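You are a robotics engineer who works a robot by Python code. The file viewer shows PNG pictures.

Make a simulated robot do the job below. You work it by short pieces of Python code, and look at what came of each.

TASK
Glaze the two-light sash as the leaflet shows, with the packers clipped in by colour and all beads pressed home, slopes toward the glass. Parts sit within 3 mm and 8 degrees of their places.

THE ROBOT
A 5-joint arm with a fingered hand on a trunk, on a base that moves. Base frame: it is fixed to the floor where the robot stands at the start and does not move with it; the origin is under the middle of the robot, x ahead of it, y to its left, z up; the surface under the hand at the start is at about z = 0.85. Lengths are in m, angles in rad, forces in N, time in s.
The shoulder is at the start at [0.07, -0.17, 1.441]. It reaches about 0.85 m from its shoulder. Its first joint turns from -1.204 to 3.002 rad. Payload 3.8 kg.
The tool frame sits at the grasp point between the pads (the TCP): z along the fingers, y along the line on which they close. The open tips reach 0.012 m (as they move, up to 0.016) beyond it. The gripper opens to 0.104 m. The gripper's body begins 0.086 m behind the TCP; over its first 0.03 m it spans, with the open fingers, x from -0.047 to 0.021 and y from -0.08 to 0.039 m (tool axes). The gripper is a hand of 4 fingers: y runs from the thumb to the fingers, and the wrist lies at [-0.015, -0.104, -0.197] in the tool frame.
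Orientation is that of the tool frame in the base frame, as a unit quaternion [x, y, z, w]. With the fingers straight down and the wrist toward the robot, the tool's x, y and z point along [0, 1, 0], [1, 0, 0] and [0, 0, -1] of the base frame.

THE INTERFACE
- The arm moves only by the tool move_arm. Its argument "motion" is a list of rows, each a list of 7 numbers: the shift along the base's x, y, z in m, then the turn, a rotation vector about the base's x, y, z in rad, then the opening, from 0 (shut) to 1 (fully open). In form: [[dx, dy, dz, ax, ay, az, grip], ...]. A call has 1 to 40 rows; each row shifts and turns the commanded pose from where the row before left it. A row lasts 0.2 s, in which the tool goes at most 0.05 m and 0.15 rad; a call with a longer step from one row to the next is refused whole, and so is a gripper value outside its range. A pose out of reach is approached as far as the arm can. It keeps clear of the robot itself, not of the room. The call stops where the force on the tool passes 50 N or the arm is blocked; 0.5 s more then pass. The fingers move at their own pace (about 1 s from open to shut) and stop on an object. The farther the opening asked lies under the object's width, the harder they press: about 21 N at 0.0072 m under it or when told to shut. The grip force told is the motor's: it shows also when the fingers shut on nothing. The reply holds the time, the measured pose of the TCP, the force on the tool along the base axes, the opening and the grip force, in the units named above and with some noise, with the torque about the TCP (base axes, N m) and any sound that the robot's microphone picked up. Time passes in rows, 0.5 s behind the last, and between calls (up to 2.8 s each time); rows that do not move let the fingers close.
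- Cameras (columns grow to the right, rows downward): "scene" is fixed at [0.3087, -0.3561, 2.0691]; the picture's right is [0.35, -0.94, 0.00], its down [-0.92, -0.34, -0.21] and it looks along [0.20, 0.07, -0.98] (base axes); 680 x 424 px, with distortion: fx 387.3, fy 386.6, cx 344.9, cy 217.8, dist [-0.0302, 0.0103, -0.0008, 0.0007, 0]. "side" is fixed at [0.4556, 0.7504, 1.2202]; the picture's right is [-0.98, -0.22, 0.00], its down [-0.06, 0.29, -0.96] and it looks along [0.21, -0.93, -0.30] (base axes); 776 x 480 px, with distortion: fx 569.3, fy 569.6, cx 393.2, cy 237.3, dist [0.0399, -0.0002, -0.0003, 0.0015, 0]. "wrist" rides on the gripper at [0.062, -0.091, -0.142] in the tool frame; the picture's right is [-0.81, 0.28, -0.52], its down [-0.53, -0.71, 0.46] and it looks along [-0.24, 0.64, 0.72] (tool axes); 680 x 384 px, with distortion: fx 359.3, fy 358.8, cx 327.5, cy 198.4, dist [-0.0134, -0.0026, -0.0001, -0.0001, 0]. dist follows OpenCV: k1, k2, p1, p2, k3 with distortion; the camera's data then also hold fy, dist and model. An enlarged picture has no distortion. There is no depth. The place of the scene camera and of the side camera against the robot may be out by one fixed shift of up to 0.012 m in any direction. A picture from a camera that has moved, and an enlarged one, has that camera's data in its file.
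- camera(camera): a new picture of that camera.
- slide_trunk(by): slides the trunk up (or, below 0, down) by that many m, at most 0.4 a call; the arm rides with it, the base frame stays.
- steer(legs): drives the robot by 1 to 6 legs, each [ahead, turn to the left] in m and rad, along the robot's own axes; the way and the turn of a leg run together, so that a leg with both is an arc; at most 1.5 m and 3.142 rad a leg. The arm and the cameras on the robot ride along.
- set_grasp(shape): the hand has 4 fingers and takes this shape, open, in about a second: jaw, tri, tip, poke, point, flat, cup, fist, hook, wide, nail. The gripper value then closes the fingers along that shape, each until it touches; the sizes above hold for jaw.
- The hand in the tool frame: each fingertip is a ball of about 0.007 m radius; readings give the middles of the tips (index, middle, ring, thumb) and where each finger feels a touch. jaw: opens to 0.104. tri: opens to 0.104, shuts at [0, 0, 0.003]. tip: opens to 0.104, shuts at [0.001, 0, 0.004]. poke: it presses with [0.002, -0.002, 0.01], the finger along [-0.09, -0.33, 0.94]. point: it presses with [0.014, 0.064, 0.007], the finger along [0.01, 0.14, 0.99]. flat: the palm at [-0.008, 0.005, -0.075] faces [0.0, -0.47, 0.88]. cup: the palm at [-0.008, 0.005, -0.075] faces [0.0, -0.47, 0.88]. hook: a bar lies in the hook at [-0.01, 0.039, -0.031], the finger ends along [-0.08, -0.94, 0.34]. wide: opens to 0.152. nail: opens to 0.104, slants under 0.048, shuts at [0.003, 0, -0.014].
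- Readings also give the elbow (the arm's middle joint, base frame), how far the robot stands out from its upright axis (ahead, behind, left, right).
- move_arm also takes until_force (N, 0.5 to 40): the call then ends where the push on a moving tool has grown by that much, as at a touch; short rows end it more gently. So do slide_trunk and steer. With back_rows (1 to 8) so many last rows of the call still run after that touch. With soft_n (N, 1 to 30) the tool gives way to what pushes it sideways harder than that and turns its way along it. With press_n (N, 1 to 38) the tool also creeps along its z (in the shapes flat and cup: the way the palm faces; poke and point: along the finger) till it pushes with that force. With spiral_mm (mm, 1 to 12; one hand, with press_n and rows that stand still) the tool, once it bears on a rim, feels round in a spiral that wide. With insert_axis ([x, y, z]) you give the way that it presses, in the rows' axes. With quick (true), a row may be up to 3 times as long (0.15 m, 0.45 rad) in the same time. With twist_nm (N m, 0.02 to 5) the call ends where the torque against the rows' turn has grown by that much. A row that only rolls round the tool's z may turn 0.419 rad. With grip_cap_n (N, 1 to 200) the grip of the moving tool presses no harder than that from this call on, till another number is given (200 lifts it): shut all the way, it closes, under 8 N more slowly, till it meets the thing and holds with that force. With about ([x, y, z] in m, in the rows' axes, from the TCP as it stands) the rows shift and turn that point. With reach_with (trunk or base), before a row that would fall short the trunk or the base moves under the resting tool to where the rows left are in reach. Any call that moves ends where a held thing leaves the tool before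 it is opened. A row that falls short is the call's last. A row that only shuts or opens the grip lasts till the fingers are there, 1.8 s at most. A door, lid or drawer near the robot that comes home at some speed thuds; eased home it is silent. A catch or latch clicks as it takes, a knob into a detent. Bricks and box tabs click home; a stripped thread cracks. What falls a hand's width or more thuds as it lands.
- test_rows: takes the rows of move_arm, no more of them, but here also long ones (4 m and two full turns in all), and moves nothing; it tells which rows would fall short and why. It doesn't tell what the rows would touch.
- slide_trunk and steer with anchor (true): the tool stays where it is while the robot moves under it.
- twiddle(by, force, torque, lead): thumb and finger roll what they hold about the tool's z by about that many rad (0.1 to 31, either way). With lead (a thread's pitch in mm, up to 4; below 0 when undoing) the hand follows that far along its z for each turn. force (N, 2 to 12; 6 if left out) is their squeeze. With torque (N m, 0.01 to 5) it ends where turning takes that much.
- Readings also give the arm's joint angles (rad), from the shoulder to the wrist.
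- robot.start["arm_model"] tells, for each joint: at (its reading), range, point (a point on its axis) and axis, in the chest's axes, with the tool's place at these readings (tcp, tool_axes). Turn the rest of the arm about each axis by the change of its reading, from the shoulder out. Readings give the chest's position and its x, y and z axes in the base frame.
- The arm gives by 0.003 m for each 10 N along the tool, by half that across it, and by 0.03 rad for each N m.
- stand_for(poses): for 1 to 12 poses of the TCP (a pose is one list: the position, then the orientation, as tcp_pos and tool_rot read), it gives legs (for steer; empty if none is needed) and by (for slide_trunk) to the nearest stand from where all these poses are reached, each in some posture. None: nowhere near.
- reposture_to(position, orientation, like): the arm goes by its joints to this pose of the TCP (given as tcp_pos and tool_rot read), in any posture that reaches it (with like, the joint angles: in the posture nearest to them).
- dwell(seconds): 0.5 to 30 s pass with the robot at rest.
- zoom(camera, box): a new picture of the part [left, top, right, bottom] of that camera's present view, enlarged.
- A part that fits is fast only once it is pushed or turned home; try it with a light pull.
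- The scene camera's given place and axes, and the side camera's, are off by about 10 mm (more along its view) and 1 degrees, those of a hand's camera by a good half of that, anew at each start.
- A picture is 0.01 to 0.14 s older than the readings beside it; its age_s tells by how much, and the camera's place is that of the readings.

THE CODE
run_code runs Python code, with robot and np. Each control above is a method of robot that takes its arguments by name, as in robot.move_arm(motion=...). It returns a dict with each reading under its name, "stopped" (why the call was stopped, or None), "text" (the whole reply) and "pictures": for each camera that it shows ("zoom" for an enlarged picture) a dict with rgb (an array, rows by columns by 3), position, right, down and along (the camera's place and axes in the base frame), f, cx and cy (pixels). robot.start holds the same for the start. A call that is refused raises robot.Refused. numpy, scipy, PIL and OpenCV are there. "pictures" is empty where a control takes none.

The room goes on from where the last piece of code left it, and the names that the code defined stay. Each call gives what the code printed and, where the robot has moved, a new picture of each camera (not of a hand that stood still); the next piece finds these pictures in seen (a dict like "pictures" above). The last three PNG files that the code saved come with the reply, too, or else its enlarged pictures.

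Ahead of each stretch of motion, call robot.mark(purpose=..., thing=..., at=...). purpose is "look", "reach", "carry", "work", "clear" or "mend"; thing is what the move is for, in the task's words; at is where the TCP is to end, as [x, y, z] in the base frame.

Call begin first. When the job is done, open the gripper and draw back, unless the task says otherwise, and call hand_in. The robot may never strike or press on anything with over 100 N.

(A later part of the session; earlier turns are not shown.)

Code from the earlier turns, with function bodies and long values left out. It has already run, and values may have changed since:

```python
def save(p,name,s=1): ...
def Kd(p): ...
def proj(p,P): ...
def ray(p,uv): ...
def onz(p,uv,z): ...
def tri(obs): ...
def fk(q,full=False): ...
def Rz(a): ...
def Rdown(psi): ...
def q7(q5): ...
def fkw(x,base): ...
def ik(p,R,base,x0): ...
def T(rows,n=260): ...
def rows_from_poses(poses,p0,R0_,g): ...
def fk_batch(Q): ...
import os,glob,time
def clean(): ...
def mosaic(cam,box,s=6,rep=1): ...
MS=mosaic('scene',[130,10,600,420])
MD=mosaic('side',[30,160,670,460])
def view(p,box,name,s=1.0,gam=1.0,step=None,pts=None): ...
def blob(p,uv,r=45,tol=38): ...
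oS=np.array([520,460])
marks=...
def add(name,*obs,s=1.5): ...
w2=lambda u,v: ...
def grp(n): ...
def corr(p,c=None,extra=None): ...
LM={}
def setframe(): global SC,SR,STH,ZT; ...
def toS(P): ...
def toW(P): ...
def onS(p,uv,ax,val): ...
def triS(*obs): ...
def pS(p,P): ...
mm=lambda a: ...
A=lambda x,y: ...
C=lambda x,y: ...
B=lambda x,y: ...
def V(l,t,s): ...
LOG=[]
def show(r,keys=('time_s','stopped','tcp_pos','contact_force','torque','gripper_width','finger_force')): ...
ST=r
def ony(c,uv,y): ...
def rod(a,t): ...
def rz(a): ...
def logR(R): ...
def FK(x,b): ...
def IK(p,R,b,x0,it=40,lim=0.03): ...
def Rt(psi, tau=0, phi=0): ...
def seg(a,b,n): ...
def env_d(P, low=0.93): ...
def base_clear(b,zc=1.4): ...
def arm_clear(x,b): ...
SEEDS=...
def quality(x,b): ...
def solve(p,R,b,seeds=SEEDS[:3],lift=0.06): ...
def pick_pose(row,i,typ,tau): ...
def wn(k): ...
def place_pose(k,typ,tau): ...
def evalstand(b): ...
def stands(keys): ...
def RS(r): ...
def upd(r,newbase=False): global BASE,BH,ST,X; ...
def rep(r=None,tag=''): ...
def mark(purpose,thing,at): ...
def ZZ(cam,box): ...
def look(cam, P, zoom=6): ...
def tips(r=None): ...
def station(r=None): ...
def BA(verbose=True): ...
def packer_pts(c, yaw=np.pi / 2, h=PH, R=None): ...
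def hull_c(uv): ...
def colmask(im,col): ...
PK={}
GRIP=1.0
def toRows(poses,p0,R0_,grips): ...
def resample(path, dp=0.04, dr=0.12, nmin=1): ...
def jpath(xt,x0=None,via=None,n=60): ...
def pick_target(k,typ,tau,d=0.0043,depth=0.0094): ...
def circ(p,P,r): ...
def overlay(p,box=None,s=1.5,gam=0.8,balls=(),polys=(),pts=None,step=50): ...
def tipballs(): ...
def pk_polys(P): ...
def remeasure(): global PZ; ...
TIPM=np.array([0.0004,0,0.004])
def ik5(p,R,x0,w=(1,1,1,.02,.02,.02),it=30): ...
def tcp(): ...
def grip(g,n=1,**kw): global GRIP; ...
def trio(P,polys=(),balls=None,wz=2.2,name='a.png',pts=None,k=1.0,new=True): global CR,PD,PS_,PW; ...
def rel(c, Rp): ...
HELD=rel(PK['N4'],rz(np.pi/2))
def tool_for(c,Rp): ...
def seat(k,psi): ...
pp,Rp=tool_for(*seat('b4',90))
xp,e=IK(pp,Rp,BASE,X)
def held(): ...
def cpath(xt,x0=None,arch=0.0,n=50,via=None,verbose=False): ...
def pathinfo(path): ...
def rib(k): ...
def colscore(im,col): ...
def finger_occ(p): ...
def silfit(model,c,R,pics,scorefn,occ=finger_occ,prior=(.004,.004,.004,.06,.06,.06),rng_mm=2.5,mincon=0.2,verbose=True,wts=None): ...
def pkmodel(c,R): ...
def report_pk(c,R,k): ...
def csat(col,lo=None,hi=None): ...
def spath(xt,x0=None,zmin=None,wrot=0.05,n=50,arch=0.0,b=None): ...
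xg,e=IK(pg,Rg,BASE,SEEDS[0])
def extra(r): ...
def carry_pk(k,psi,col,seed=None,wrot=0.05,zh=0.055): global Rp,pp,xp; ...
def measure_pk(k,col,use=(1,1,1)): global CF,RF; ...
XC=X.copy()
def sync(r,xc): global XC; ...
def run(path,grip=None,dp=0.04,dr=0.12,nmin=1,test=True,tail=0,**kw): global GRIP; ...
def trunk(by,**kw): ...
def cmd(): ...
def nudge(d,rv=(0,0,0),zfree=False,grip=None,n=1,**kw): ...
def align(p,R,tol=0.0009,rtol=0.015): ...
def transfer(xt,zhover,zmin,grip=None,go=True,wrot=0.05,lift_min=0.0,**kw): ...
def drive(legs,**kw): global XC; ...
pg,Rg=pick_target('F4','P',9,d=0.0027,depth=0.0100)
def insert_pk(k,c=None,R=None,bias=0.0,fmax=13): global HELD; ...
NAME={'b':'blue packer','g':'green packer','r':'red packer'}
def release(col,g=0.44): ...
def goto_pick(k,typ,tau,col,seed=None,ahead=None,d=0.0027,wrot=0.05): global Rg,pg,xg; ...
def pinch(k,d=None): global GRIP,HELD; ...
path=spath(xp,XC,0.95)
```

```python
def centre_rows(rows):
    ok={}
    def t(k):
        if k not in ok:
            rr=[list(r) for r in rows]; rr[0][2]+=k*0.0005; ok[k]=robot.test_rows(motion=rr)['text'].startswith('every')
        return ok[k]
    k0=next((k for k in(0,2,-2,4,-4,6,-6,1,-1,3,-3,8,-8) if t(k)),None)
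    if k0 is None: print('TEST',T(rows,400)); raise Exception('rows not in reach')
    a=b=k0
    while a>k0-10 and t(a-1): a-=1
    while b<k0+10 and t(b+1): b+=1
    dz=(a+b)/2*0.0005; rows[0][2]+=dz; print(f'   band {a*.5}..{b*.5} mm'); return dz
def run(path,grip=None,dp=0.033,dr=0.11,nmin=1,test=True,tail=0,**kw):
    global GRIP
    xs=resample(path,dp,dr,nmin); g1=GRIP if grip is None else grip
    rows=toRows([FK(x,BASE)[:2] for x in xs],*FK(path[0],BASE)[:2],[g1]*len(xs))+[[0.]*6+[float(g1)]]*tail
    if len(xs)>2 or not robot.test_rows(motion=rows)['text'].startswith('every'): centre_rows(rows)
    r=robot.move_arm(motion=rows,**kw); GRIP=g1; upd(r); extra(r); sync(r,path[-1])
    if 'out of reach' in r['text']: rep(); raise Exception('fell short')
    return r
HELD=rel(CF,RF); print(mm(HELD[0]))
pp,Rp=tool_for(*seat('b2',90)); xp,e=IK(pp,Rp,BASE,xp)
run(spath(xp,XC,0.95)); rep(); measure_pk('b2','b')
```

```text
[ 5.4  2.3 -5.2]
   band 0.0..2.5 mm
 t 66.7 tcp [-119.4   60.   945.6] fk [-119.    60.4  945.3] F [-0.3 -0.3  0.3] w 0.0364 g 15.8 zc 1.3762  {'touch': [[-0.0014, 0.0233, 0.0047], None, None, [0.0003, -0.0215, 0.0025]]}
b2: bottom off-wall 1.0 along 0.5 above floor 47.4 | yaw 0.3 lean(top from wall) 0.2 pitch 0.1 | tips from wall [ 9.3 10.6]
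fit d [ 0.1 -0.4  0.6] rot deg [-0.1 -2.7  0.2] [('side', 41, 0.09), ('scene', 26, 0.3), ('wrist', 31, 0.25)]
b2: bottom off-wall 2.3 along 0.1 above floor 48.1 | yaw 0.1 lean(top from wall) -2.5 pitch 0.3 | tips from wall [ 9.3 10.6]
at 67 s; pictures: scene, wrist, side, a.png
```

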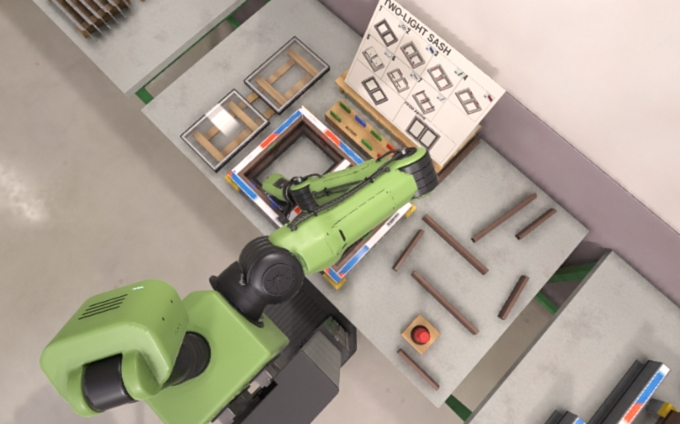

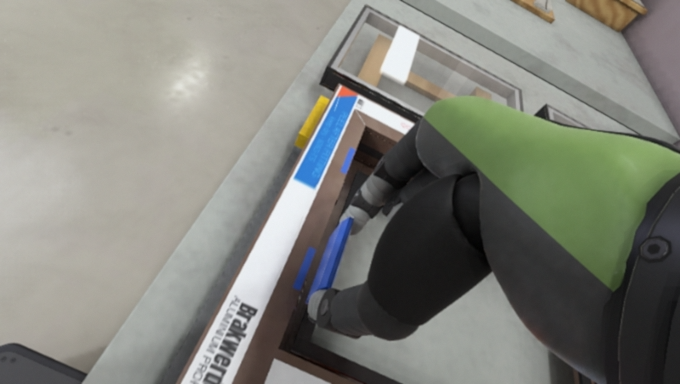

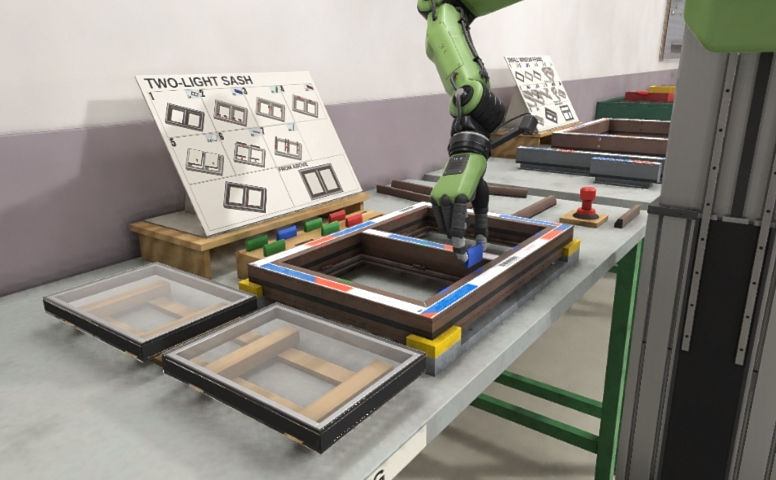

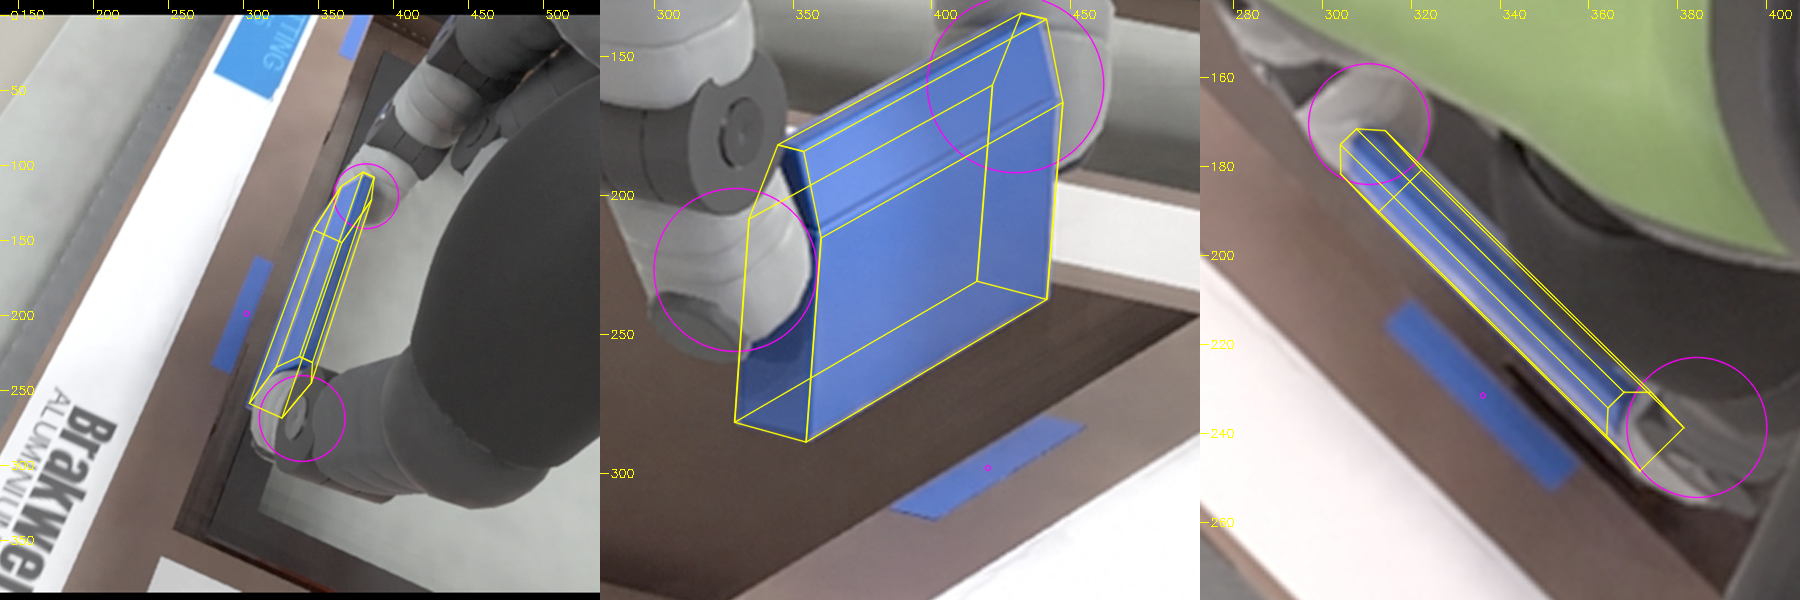

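```python
ok=insert_pk('b2',bias=0.0007); print(ok)
if ok:
    release('b'); goto_pick('F1','P',9,'b')
```

```text
b2: bottom off-wall 0.8 along -0.6 above floor 49.6 | yaw 0.1 lean(top from wall) -2.6 pitch 0.4 | tips from wall [7.9 9.3]
 t 68.5 tcp [-120.1   60.2  910.6] fk [-120.7   60.4  910.5] F [ 0.3 -0.2 -0.1] w 0.0364 g 15.3 zc 1.34  {'touch': [[-0.001, 0.0228, 0.0037], None, None, [0.0002, -0.0202, 0.0031]]}
b2: bottom off-wall 1.1 along 0.2 above floor 13.2 | yaw 0.0 lean(top from wall) -2.3 pitch 0.2 | tips from wall [ 8.6 10. ]
   >> heard: snap
 t 70.3 tcp [-121.2   60.6  897. ] fk [-121.5   61.6  897.3] F [ 2.4 -0.4  5.8] w 0.0374 g 17.9 zc 1.3247 the force on the tool changed by as much as was asked; the commanded pose is now the measured one {'touch': [[-0.0004, 0.022, 0.0042], None, None, [0.0001, -0.0224, 0.0028]], 'heard': 'snap'}
b2: bottom off-wall 0.2 along 1.0 above floor -0.2 | yaw 0.2 lean(top from wall) -2.5 pitch 0.3 | tips from wall [6.5 8.1]
True
[-0.9225  1.5447  0.8753  0.8217  1.6387  1.2944] 1.264859722263799e-07 0.019116221599808542
lift 0.045 {'zmin': 0.942, 'zmax': 0.987, 'end': [262.8, 70.4, 987.0], 'clear': 0.06, 'tilt': 24.1, 'jump': 0.057}
   band -1.0..1.5 mm
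 t 76.2 tcp [263.9  68.8 987.3] fk [263.8  68.2 987.5] F [0.7 0.1 0.5] w 0.0568 g 0.1 zc 1.3702  
aligned t 76.7 tcp [263.4  69.9 986.5] fk [262.4  69.6 987. ] F [-0.8  0.6 -1. ] w 0.0568 g 0.1 zc 1.3699  
 t 78.2 tcp [261.8  69.7 912.2] fk [263.8  70.2 912.5] F [-0.6 -0.9  0.5] w 0.0568 g 0.1 zc 1.2936  
[[  2.7  35.2  -9.4]
 [  2.5 -37.8  -7.8]]
at 78 s; pictures: scene, wrist, side, a.png
```

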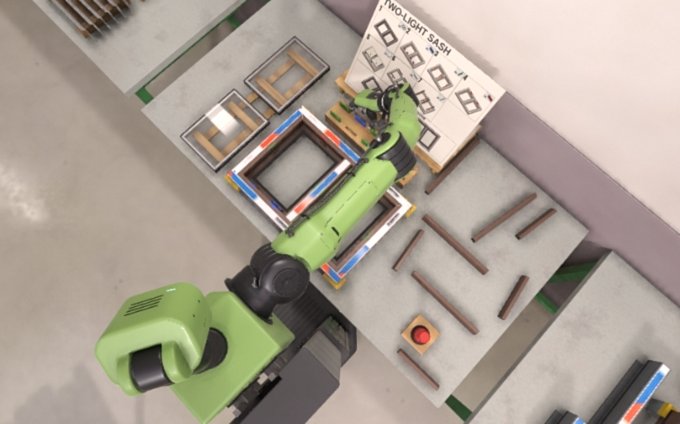

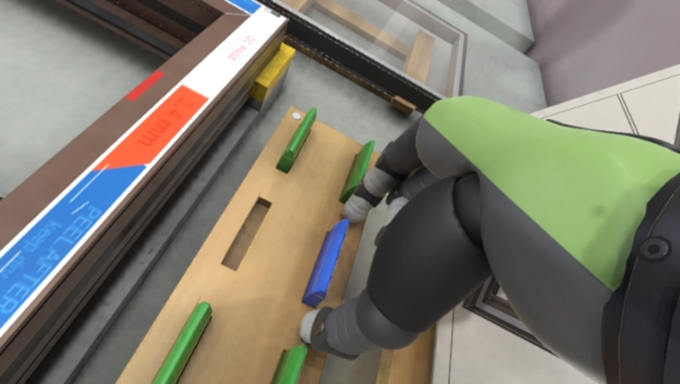

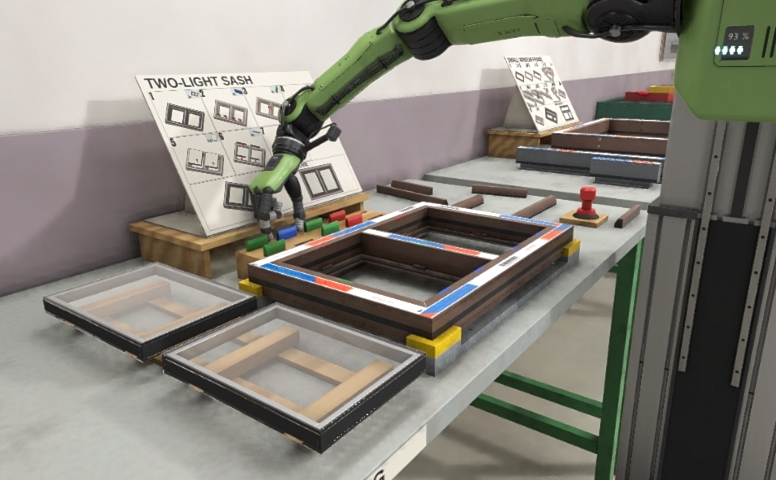

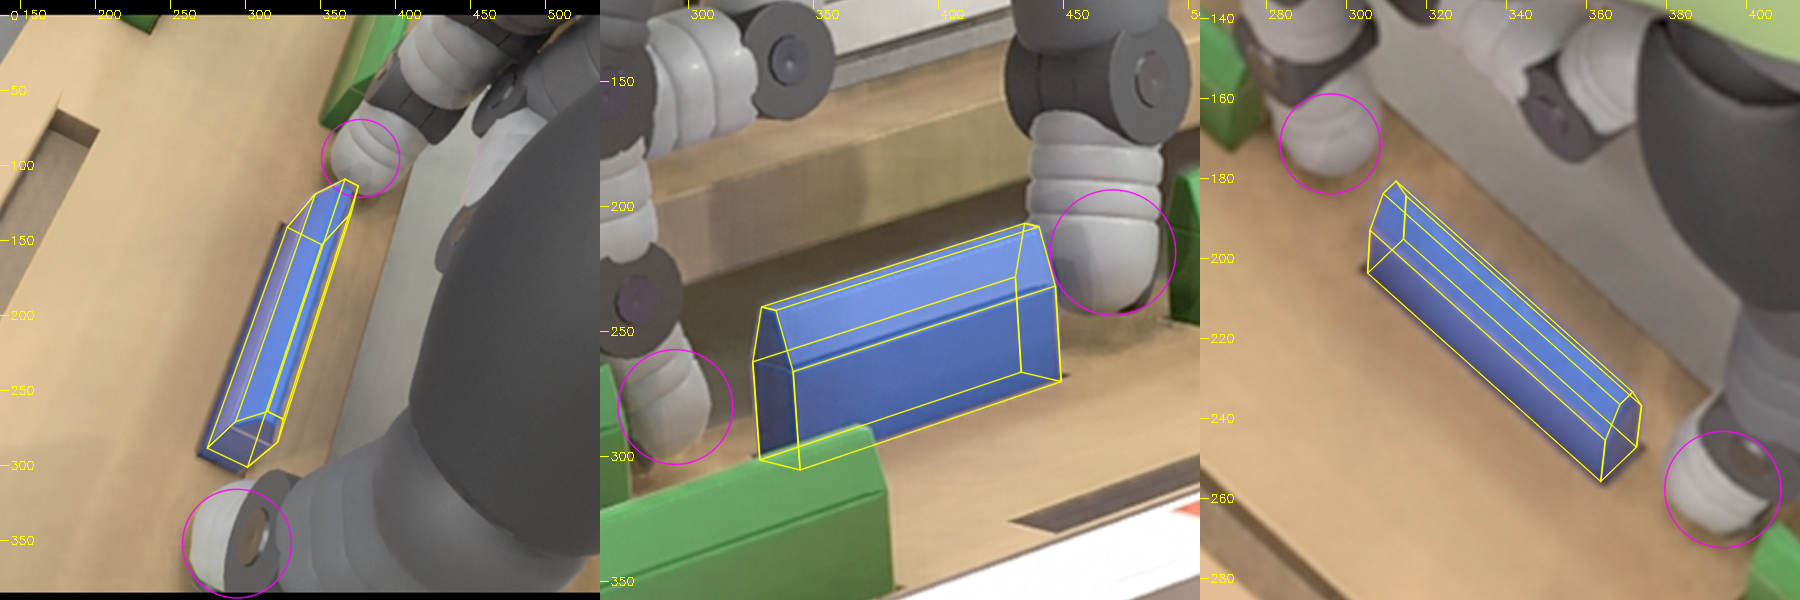

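```python
def wrist_off(k,col,bias=np.zeros(3)):
    c,_=silfit(lambda c,R:packer_pts(c,R=R,h=0.0197),PK[k],rz(np.pi/2),[PW],csat(col),prior=(.005,.005,.00002,.002,.002,.01),mincon=0.4,rng_mm=3,verbose=False)
    R=RS(ST); h=R.T@(c-toS(ST['tcp_pos']))+bias
    o=R@(TIPM-h); print('tips minus packer top (wrist camera)',mm(o),'in tool',mm(h)); return o,h
o,h=wrist_off('F1','b')
WB=RS(ST).T@np.array([o[0]-0.0039,o[1]-0.0,0]); print(mm(WB))
pinch('F1',[-0.0012,0.0,-0.0008]); carry_pk('b1',90,'b',SEEDS[0])
if tcp()[2]-pp[2]>0.08: trunk(pp[2]+0.05-tcp()[2])
measure_pk('b1','b')
```

```text
tips minus packer top (wrist camera) [ 2.6  0.7 -9.1] in tool [ 4.4 -0.7 -4.6]
[1.3 0.7 0.2]
shift [-1.2  0.  -1.2] [-0.01  0.04  0.02]
 t 79.6 tcp [262.7  69.8 910.2] fk [261.2  70.7 910.4] F [0.2 0.3 0.7] w 0.0375 g 20.4 zc 1.2937  {'touch': [[-0.0012, 0.0209, 0.0032], None, None, [0.0003, -0.0232, 0.003]]}
held [ 3.7  0.1 -6.4]
[-0.8677  1.9384  2.307  -0.5978  2.0363  1.2475] 3.186554098919839e-09
lift 0.0397 {'zmin': 0.95, 'zmax': 0.983, 'end': [-121.9, 159.2, 983.4], 'clear': 0.039, 'tilt': 23.1, 'jump': 0.056}
   band -1.0..1.5 mm
 t 84.0 tcp [-122.2  157.3  982.8] fk [-122.8  157.9  983.2] F [ 0.8 -0.5 -0.3] w 0.0368 g 16.5 zc 1.3334  {'touch': [[-0.0003, 0.0216, 0.0041], None, None, [-0.0006, -0.0239, 0.0034]]}
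b1: bottom off-wall -0.7 along -1.4 above floor 51.6 | yaw -0.1 lean(top from wall) 0.0 pitch -0.1 | tips from wall [6.3 6.3]
fit d [-1.1  1.9 -1.3] rot deg [-0.2  0.1  0.4] [('side', 43, 0.05), ('scene', 10, 0.07), ('wrist', 33, 0.07)]
b1: bottom off-wall -1.9 along 0.4 above floor 50.3 | yaw -0.5 lean(top from wall) 0.1 pitch 0.0 | tips from wall [6.3 6.3]
at 85 s; pictures: scene, wrist, side, a.png
```

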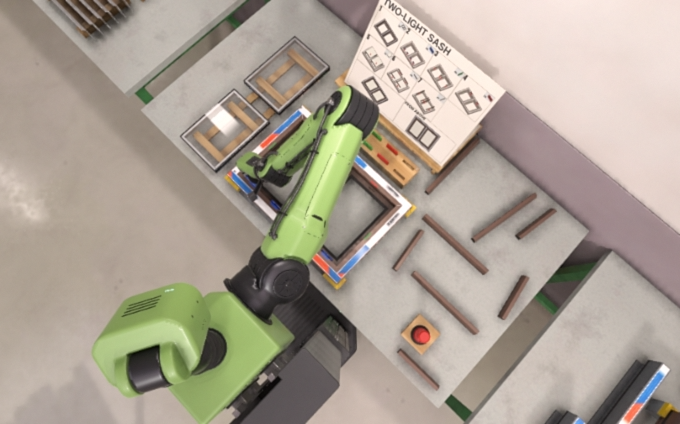

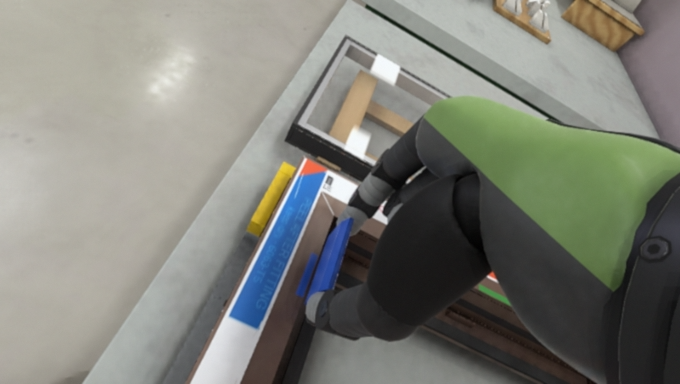

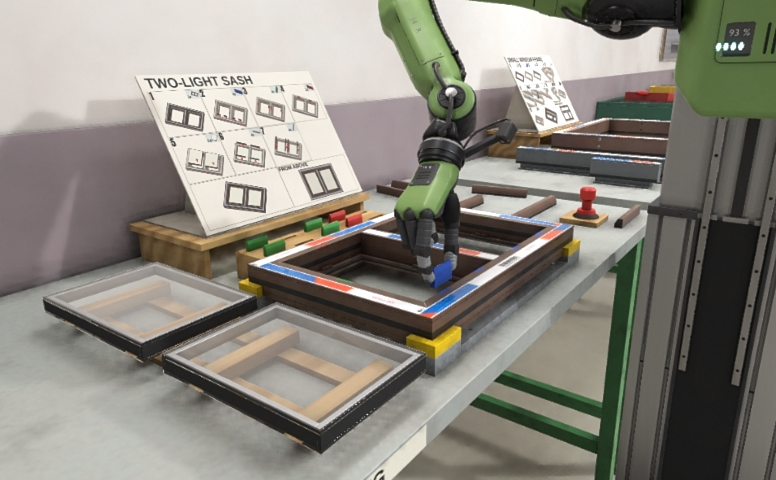

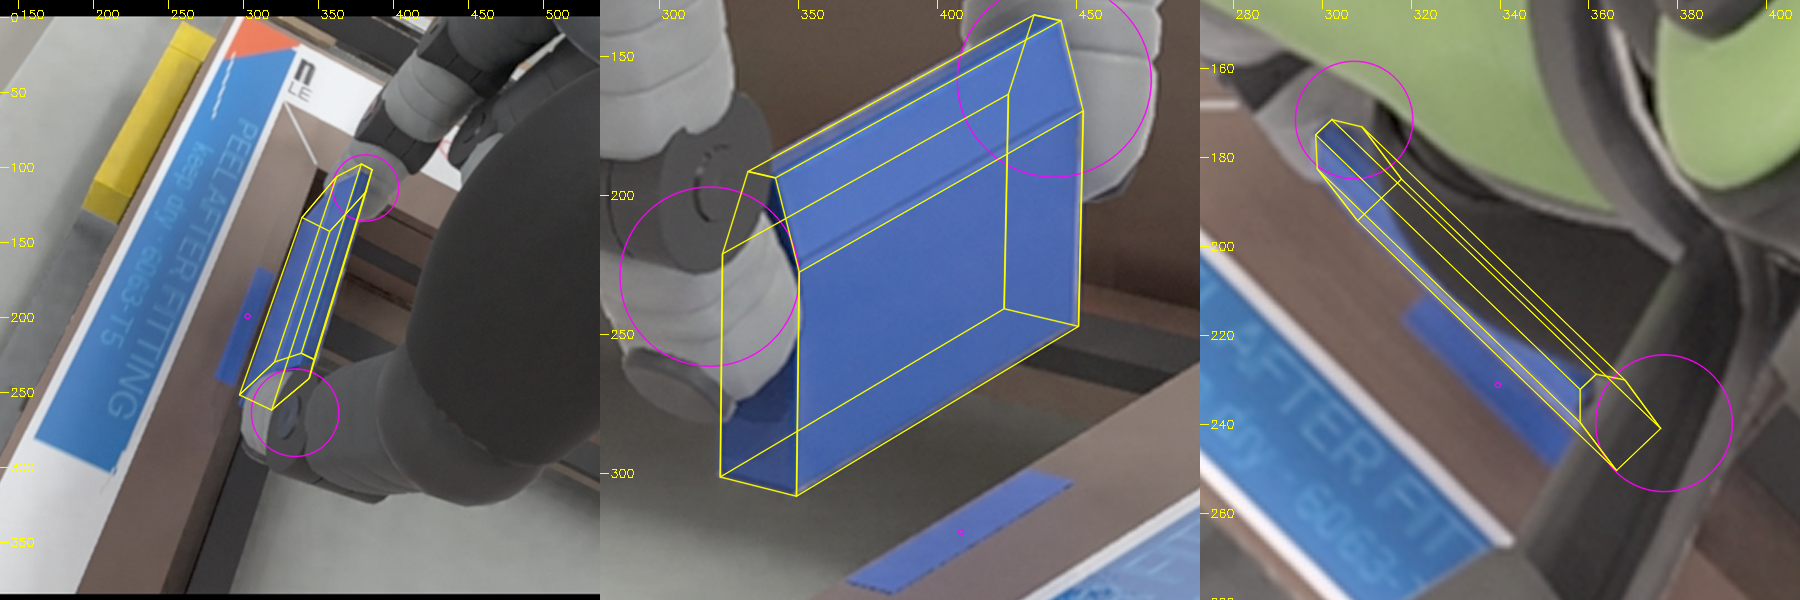

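```python
ok=insert_pk('b1',bias=-0.0002); print(ok)
def plan_pair(pk,typ,tau,k,psi,b,seeds=SEEDS):
    pg,Rg=pick_target(pk,typ,tau,d=0.0027,depth=0.0096); a=solve(pg,Rg,b,lift=0.045)
    Hh=(Rg.T@(PK[pk]-pg),Rg.T@rz(np.pi/2)); c,Rk=seat(k,psi); R=Rk@Hh[1].T; p=c-R@Hh[0]
    s=solve(p,R,b,seeds[1:3]+seeds[5:],lift=0.055)
    f=lambda a:None if a is None else (a[0].round(2).tolist(),round(float(a[1][1]),1),round(float(a[2]),3))
    print(pk,typ,k,psi,round(b[1],2),f(a),f(s))
for vb in(-0.228,-0.3,-0.39):
    b=(BASE[0],vb,np.pi/2)
    plan_pair('N0','M',16,'g1',180,b);plan_pair('N0','P',10,'g1',0,b);plan_pair('F0','M',16,'g4',0,b);plan_pair('N2','P',10,'g3',0,b);plan_pair('F2','M',16,'g2',0,b);plan_pair('N2','P',10,'g2',180,b);plan_pair('F2','M',16,'g3',180,b)
    plan_pair('N3','M',16,'r1',90,b);plan_pair('F3','M',16,'r2',90,b)
```

```text
b1: bottom off-wall -0.3 along -0.0 above floor 48.6 | yaw -0.5 lean(top from wall) 0.3 pitch 0.2 | tips from wall [8.1 8.1]
   >> stops so far: 1, the hardest at 61 N
   >> the hand was carried 0.028 m aside
 t 87.7 tcp [-130.7  182.9  931.6] fk [-138.1  181.9  934.2] F [0.  1.  0.7] w 0.0244 g 16.7 zc 1.2825 the force on the tool passed its limit at 61 N (the readings are from after the stop); the commanded pose is now the measured one 
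b1: bottom off-wall -13.2 along 22.6 above floor 34.4 | yaw -0.0 lean(top from wall) -0.8 pitch 7.0 | tips from wall [-3.2 -2.2]
   >> stops so far: 1, the hardest at 61 N
 t 88.4 tcp [-134.9  183.7  932.7] fk [-130.3  182.6  933.2] F [ 0.1  0.1 -0.1] w 0.0309 g 0.0 zc 1.2822 the held thing left the tool; the commanded pose is now the measured one 
b1: bottom off-wall -11.5 along 23.7 above floor 34.4 | yaw 0.3 lean(top from wall) -0.6 pitch 6.1 | tips from wall [-6.  -5.5]
False
N0 M g1 180 -0.23 ([-0.91, 1.59, 1.44, -0.09, 1.42, 1.34], 0.8, 0.048) ([-0.93, 2.01, 1.55, 0.75, 0.56, 1.25], 1.2, 0.048)
N0 P g1 0 -0.23 ([-0.91, 1.65, 1.06, 0.65, 1.76, 1.28], 1.3, 0.048) None
F0 M g4 0 -0.23 ([-0.92, 1.62, 1.27, 0.08, 1.45, 1.32], 1.0, 0.046) None
N2 P g3 0 -0.23 ([-0.95, 1.35, 1.01, 0.71, 1.45, 1.38], 0.9, 0.048) ([-0.92, 1.02, 2.39, -1.6, 2.43, 1.33], 1.2, 0.048)
F2 M g2 0 -0.23 ([-0.81, 1.18, 1.13, 0.2, 1.0, 1.43], 1.0, 0.046) None
N2 P g2 180 -0.23 ([-0.95, 1.35, 1.01, 0.71, 1.45, 1.38], 0.9, 0.048) None
F2 M g3 180 -0.23 ([-0.81, 1.18, 1.13, 0.2, 1.0, 1.43], 1.0, 0.046) None
N3 M r1 90 -0.23 None ([-0.87, 1.41, 1.74, -0.4, 1.24, 1.36], 1.0, 0.048)
F3 M r2 90 -0.23 None None
N0 M g1 180 -0.3 ([-0.97, 1.85, 1.38, -0.04, 1.68, 1.29], 0.8, 0.048) ([-0.73, 2.18, 1.4, 0.99, 0.81, 1.12], 3.0, 0.048)
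N0 P g1 0 -0.3 ([-0.88, 1.84, 0.98, 0.74, 1.95, 1.21], 1.9, 0.048) None
F0 M g4 0 -0.3 ([-0.97, 1.85, 1.2, 0.14, 1.68, 1.27], 1.0, 0.046) ([-0.84, 0.73, 2.2, -1.76, 1.93, 1.4], 1.4, 0.048)
N2 P g3 0 -0.3 ([-0.93, 1.49, 1.06, 0.65, 1.6, 1.34], 1.1, 0.048) ([-0.56, 0.79, 2.25, -1.69, 2.07, 1.34], 1.4, 0.048)
F2 M g2 0 -0.3 ([-0.87, 1.39, 1.25, 0.1, 1.22, 1.38], 1.0, 0.046) None
N2 P g2 180 -0.3 ([-0.93, 1.49, 1.06, 0.65, 1.6, 1.34], 1.1, 0.048) None
F2 M g3 180 -0.3 ([-0.87, 1.39, 1.25, 0.1, 1.22, 1.38], 1.0, 0.046) None
N3 M r1 90 -0.3 None ([-0.95, 1.78, 1.73, -0.39, 1.61, 1.31], 0.6, 0.048)
F3 M r2 90 -0.3 ([-0.81, 1.19, 1.13, 0.2, 1.01, 1.43], 1.0, 0.046) None
N0 M g1 180 -0.39 ([-1.04, 2.12, 1.17, 0.14, 1.97, 1.22], 1.1, 0.019) None
N0 P g1 0 -0.39 None None
F0 M g4 0 -0.39 ([-1.04, 2.11, 0.97, 0.34, 1.95, 1.18], 1.6, 0.019) None
N2 P g3 0 -0.39 ([-0.9, 1.71, 1.04, 0.67, 1.81, 1.26], 1.4, 0.019) ([-0.19, 0.68, 2.15, -1.87, 1.79, 1.3], 2.0, 0.019)
F2 M g2 0 -0.39 ([-0.93, 1.69, 1.26, 0.09, 1.52, 1.31], 1.0, 0.019) None
N2 P g2 180 -0.39 ([-0.9, 1.71, 1.04, 0.67, 1.81, 1.26], 1.4, 0.019) ([-1.06, 2.27, 1.3, 1.17, 0.94, 1.21], 1.7, 0.019)
F2 M g3 180 -0.39 ([-0.93, 1.69, 1.26, 0.09, 1.52, 1.31], 1.0, 0.019) ([-1.04, 1.89, 1.61, 0.65, 0.41, 1.31], 0.8, 0.019)
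N3 M r1 90 -0.39 ([-0.87, 1.41, 1.42, -0.07, 1.23, 1.38], 0.9, 0.019) ([-1.05, 2.12, 1.56, -0.25, 1.97, 1.26], 0.5, 0.019)
F3 M r2 90 -0.39 ([-0.88, 1.46, 1.26, 0.09, 1.28, 1.36], 1.0, 0.019) ([-0.79, 1.1, 1.62, -0.3, 0.91, 1.43], 1.3, 0.019)
at 88 s; hardest force stop 61 N; pictures: scene, wrist, side
```

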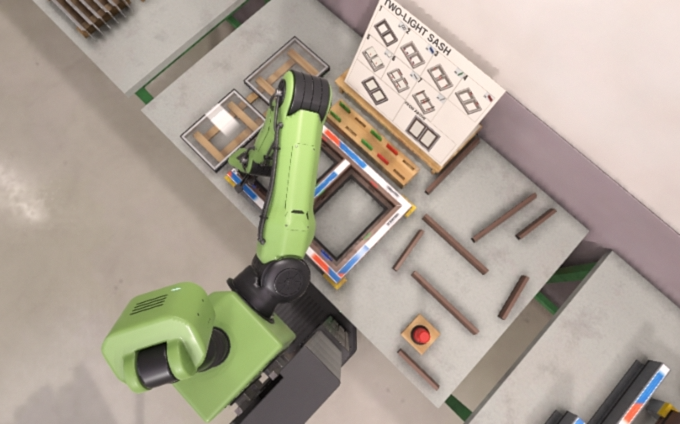

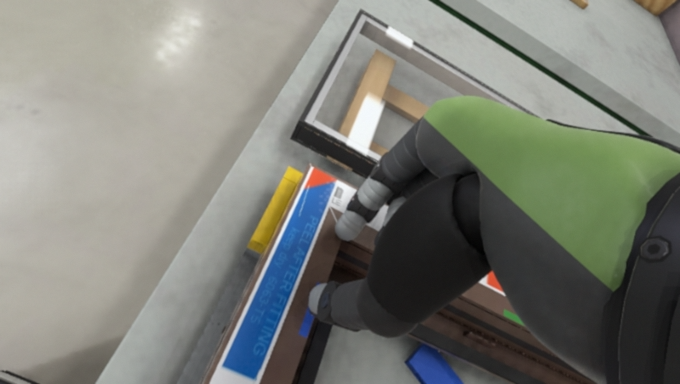

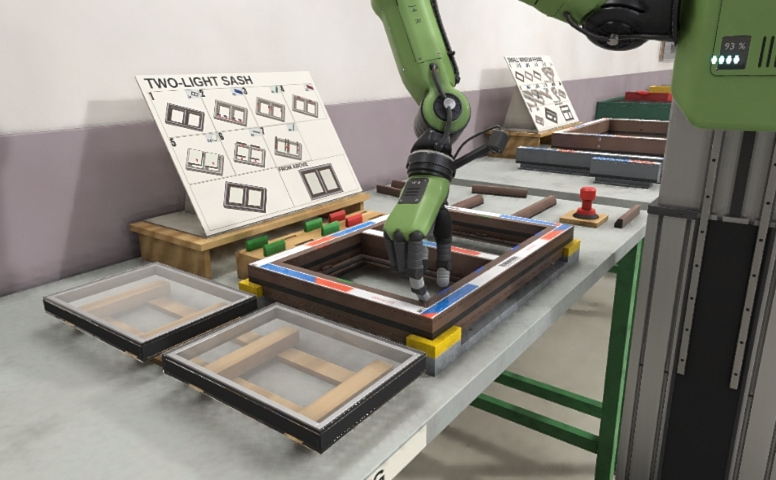

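```python
print(LOG[-3]['tcp_pos'],LOG[-3]['joint angles'],LOG[-2]['joint angles'],LOG[-1]['joint angles'],LOG[-2]['chest position'],LOG[-1]['chest position'],LOG[-1]['robot x, y, heading'],LOG[-1]['chest axes'],BASE)
PW=ZZ('wrist',[300,250,540,384]); save(overlay(PW,s=1.5,gam=.7),'a.png')
p=ZZ('scene',[215,120,360,230]); save(overlay(p,s=1.8,pts=toS([LM[k] for k in marks]+[LM['iNL'],LM['oNL']])),'b.png')
```

```text
[0.549, 0.0392, 0.9467] [-0.871, 1.927, 0.0, 2.306, 0.0, -0.595, 2.025] [-0.942, 2.313, 0.0, 2.243, 0.0, -0.532, 2.405] [-0.929, 2.248, 0.0, 2.231, 0.0, -0.517, 2.351] [0.1448, -0.2048, 1.2851] [0.1298, -0.1997, 1.2827] [0.1311, -0.2043, 1.155] [[0.4012, 0.916, -0.0004], [-0.916, 0.4012, -0.0029], [-0.0025, 0.0015, 1.0]] [-0.4045 -0.2297  1.5697]
at 88 s; pictures: a.png, b.png
```

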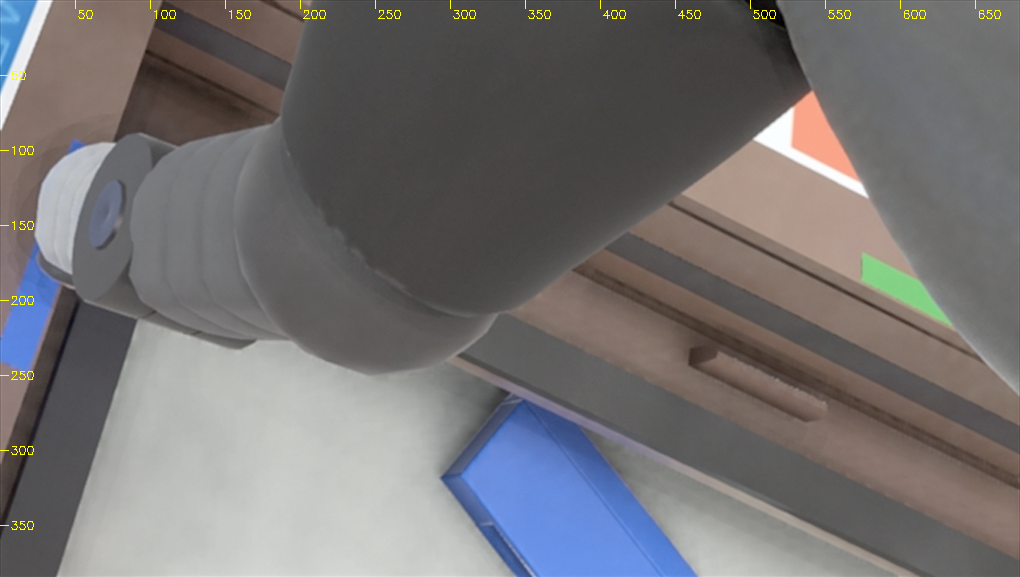

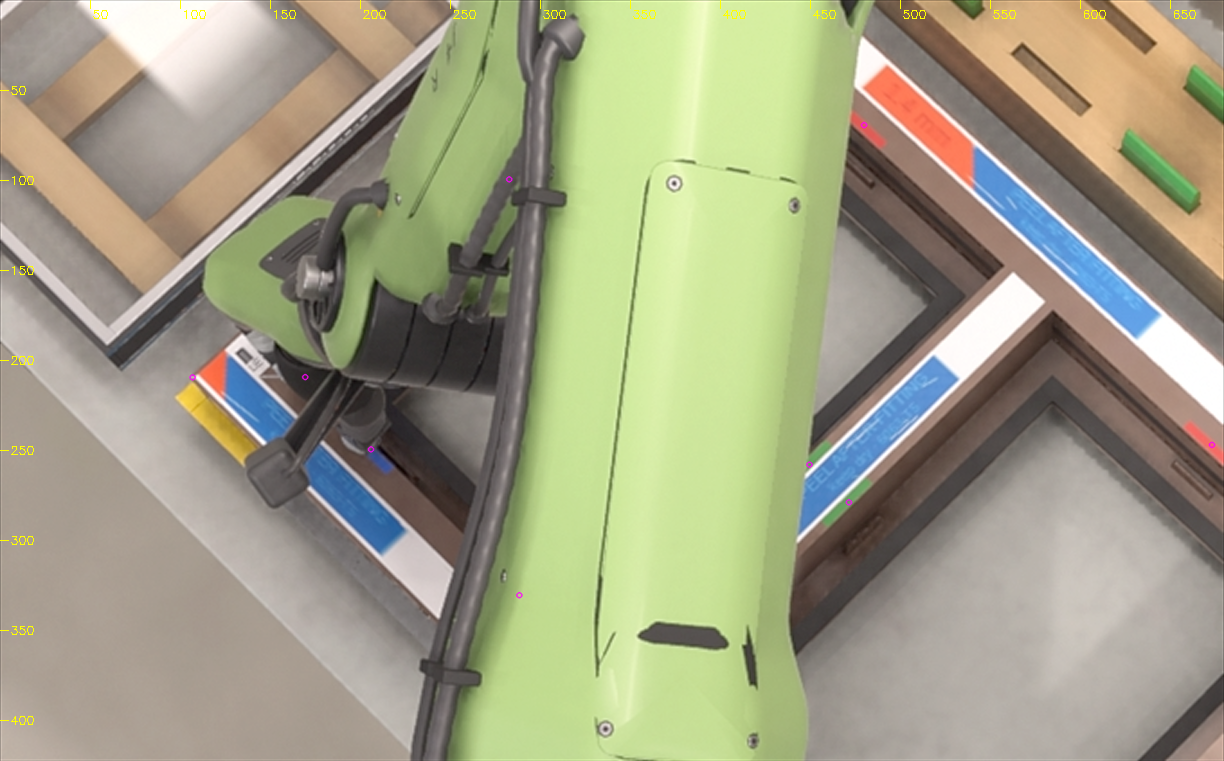

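```python
mark('mend','blue packer',tcp()+[0,0,0.07])
trunk(0.07); upd(ST,True); XC=X.copy(); rep(); print(BASE)
PW=ZZ('wrist',[200,200,520,384]); save(overlay(PW,s=2,gam=.7,pts=toS([LM[k] for k in marks]+[LM['iNL'],LM['tNL']])),'a.png')
```

```text
>> stops so far: 1, the hardest at 61 N
 t 89.8 tcp [-129.9  183.3 1003.2] fk [-130.2  182.8 1003.1] F [0.1 0.2 0.1] w 0.0316 g 0.0 zc 1.3521  
[-0.4035 -0.2296  1.5713]
at 90 s; pictures: scene, wrist, side, a.png
```

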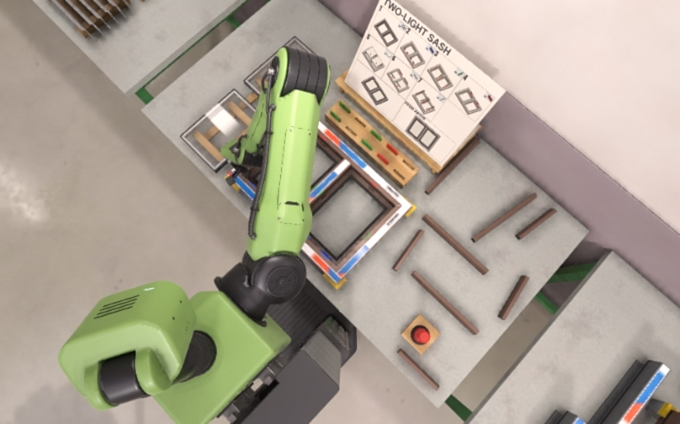

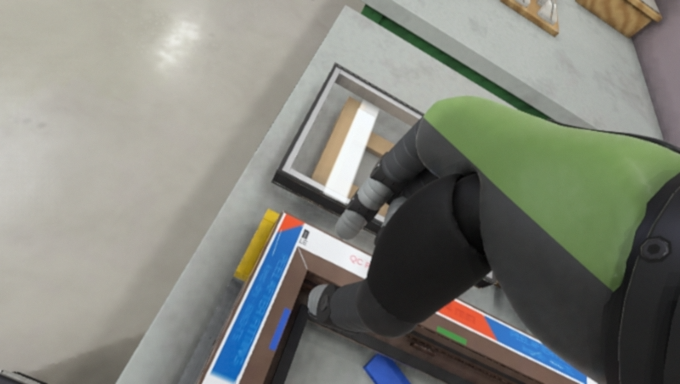

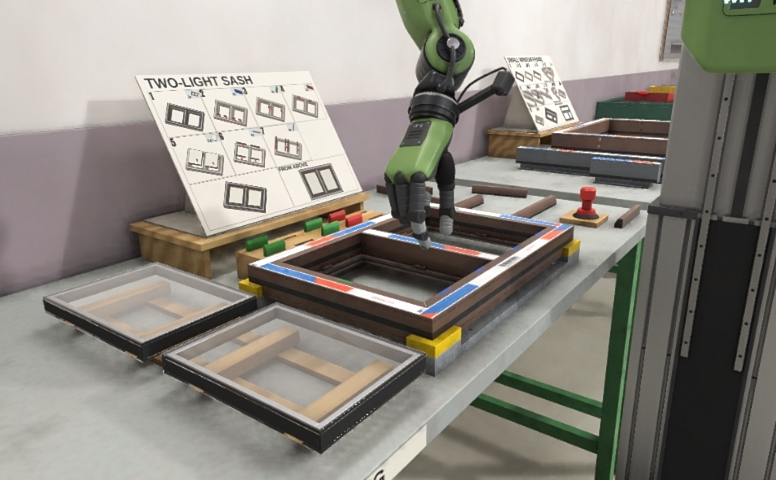

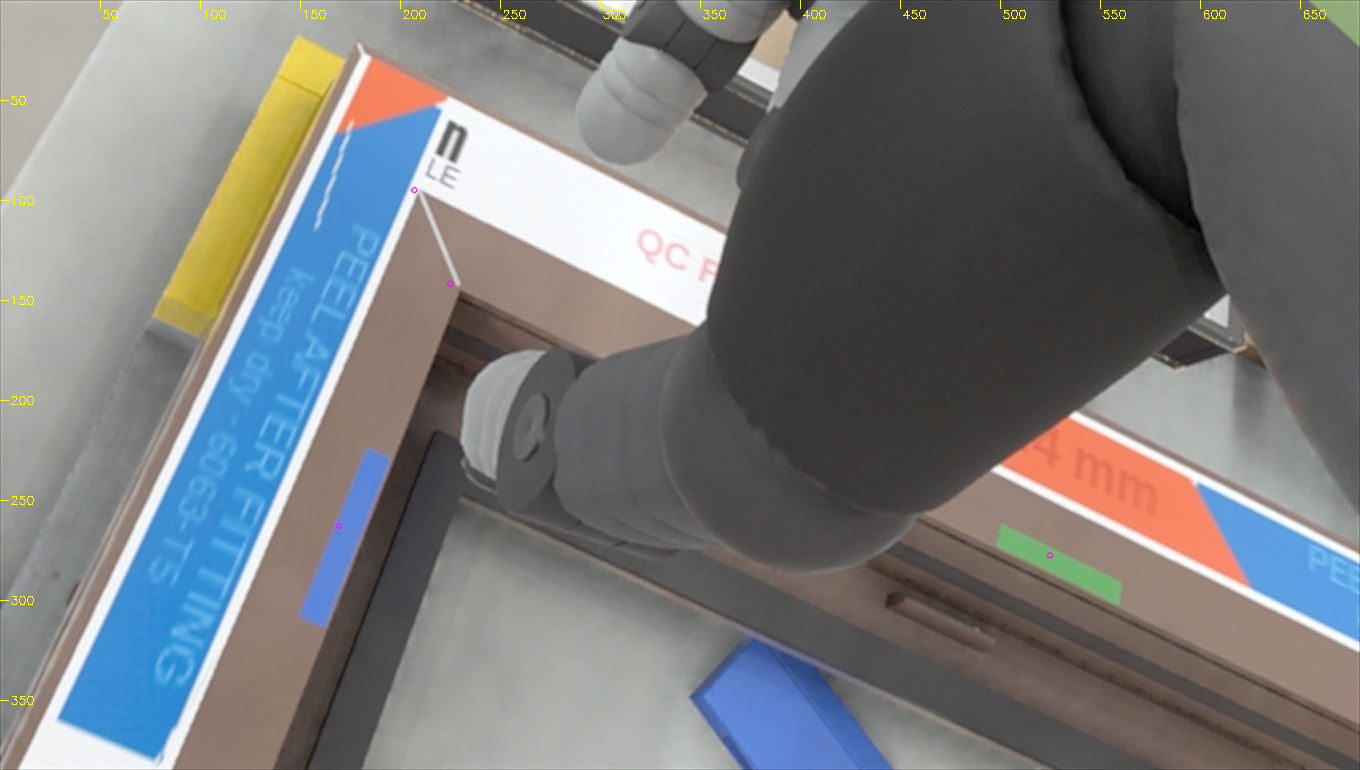

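```python
TAB=0.8505
print('packer top-face corners',mm(onS(PW,[w2(693,695),w2(752,640),w2(745,768),w2(840,768),w2(890,768),w2(758,644)],2,TAB+0.007)))
print('gasket inner edge',mm(onS(PW,[w2(460,492),w2(1050,760)],2,0.880)),mm(onS(PW,[w2(458,492),w2(362,768)],2,0.880)))
print('gasket outer',mm(onS(PW,[w2(437,432)],2,0.880)))
print('gasket corners scene',mm(onS(MS,[oS+(519,258),oS+(519,281),oS+(721,1050),oS+(721,1017)],2,0.880)))
view(MD,[1850,540,2150,740],'a.png',4,0.55,20)
```

```text
packer top-face corners [[-37.8 170.3 857.5]
 [-27.6 185.7 857.5]
 [-22.7 161.3 857.5]
 [ -1.3 169.1 857.5]
 [ 10.3 173.3 857.5]
 [-26.  185.4 857.5]]
gasket inner edge [[-105.3  181.9  880. ]
 [  33.   182.7  880. ]] [[-105.6  181.7  880. ]
 [-105.1  131.1  880. ]]
gasket outer [[-113.8  190.6  880. ]]
gasket corners scene [[ 115.   191.1  880. ]
 [ 105.5  181.4  880. ]
 [-116.3 -191.2  880. ]
 [-104.3 -179.5  880. ]]
at 90 s; pictures: a.png
```

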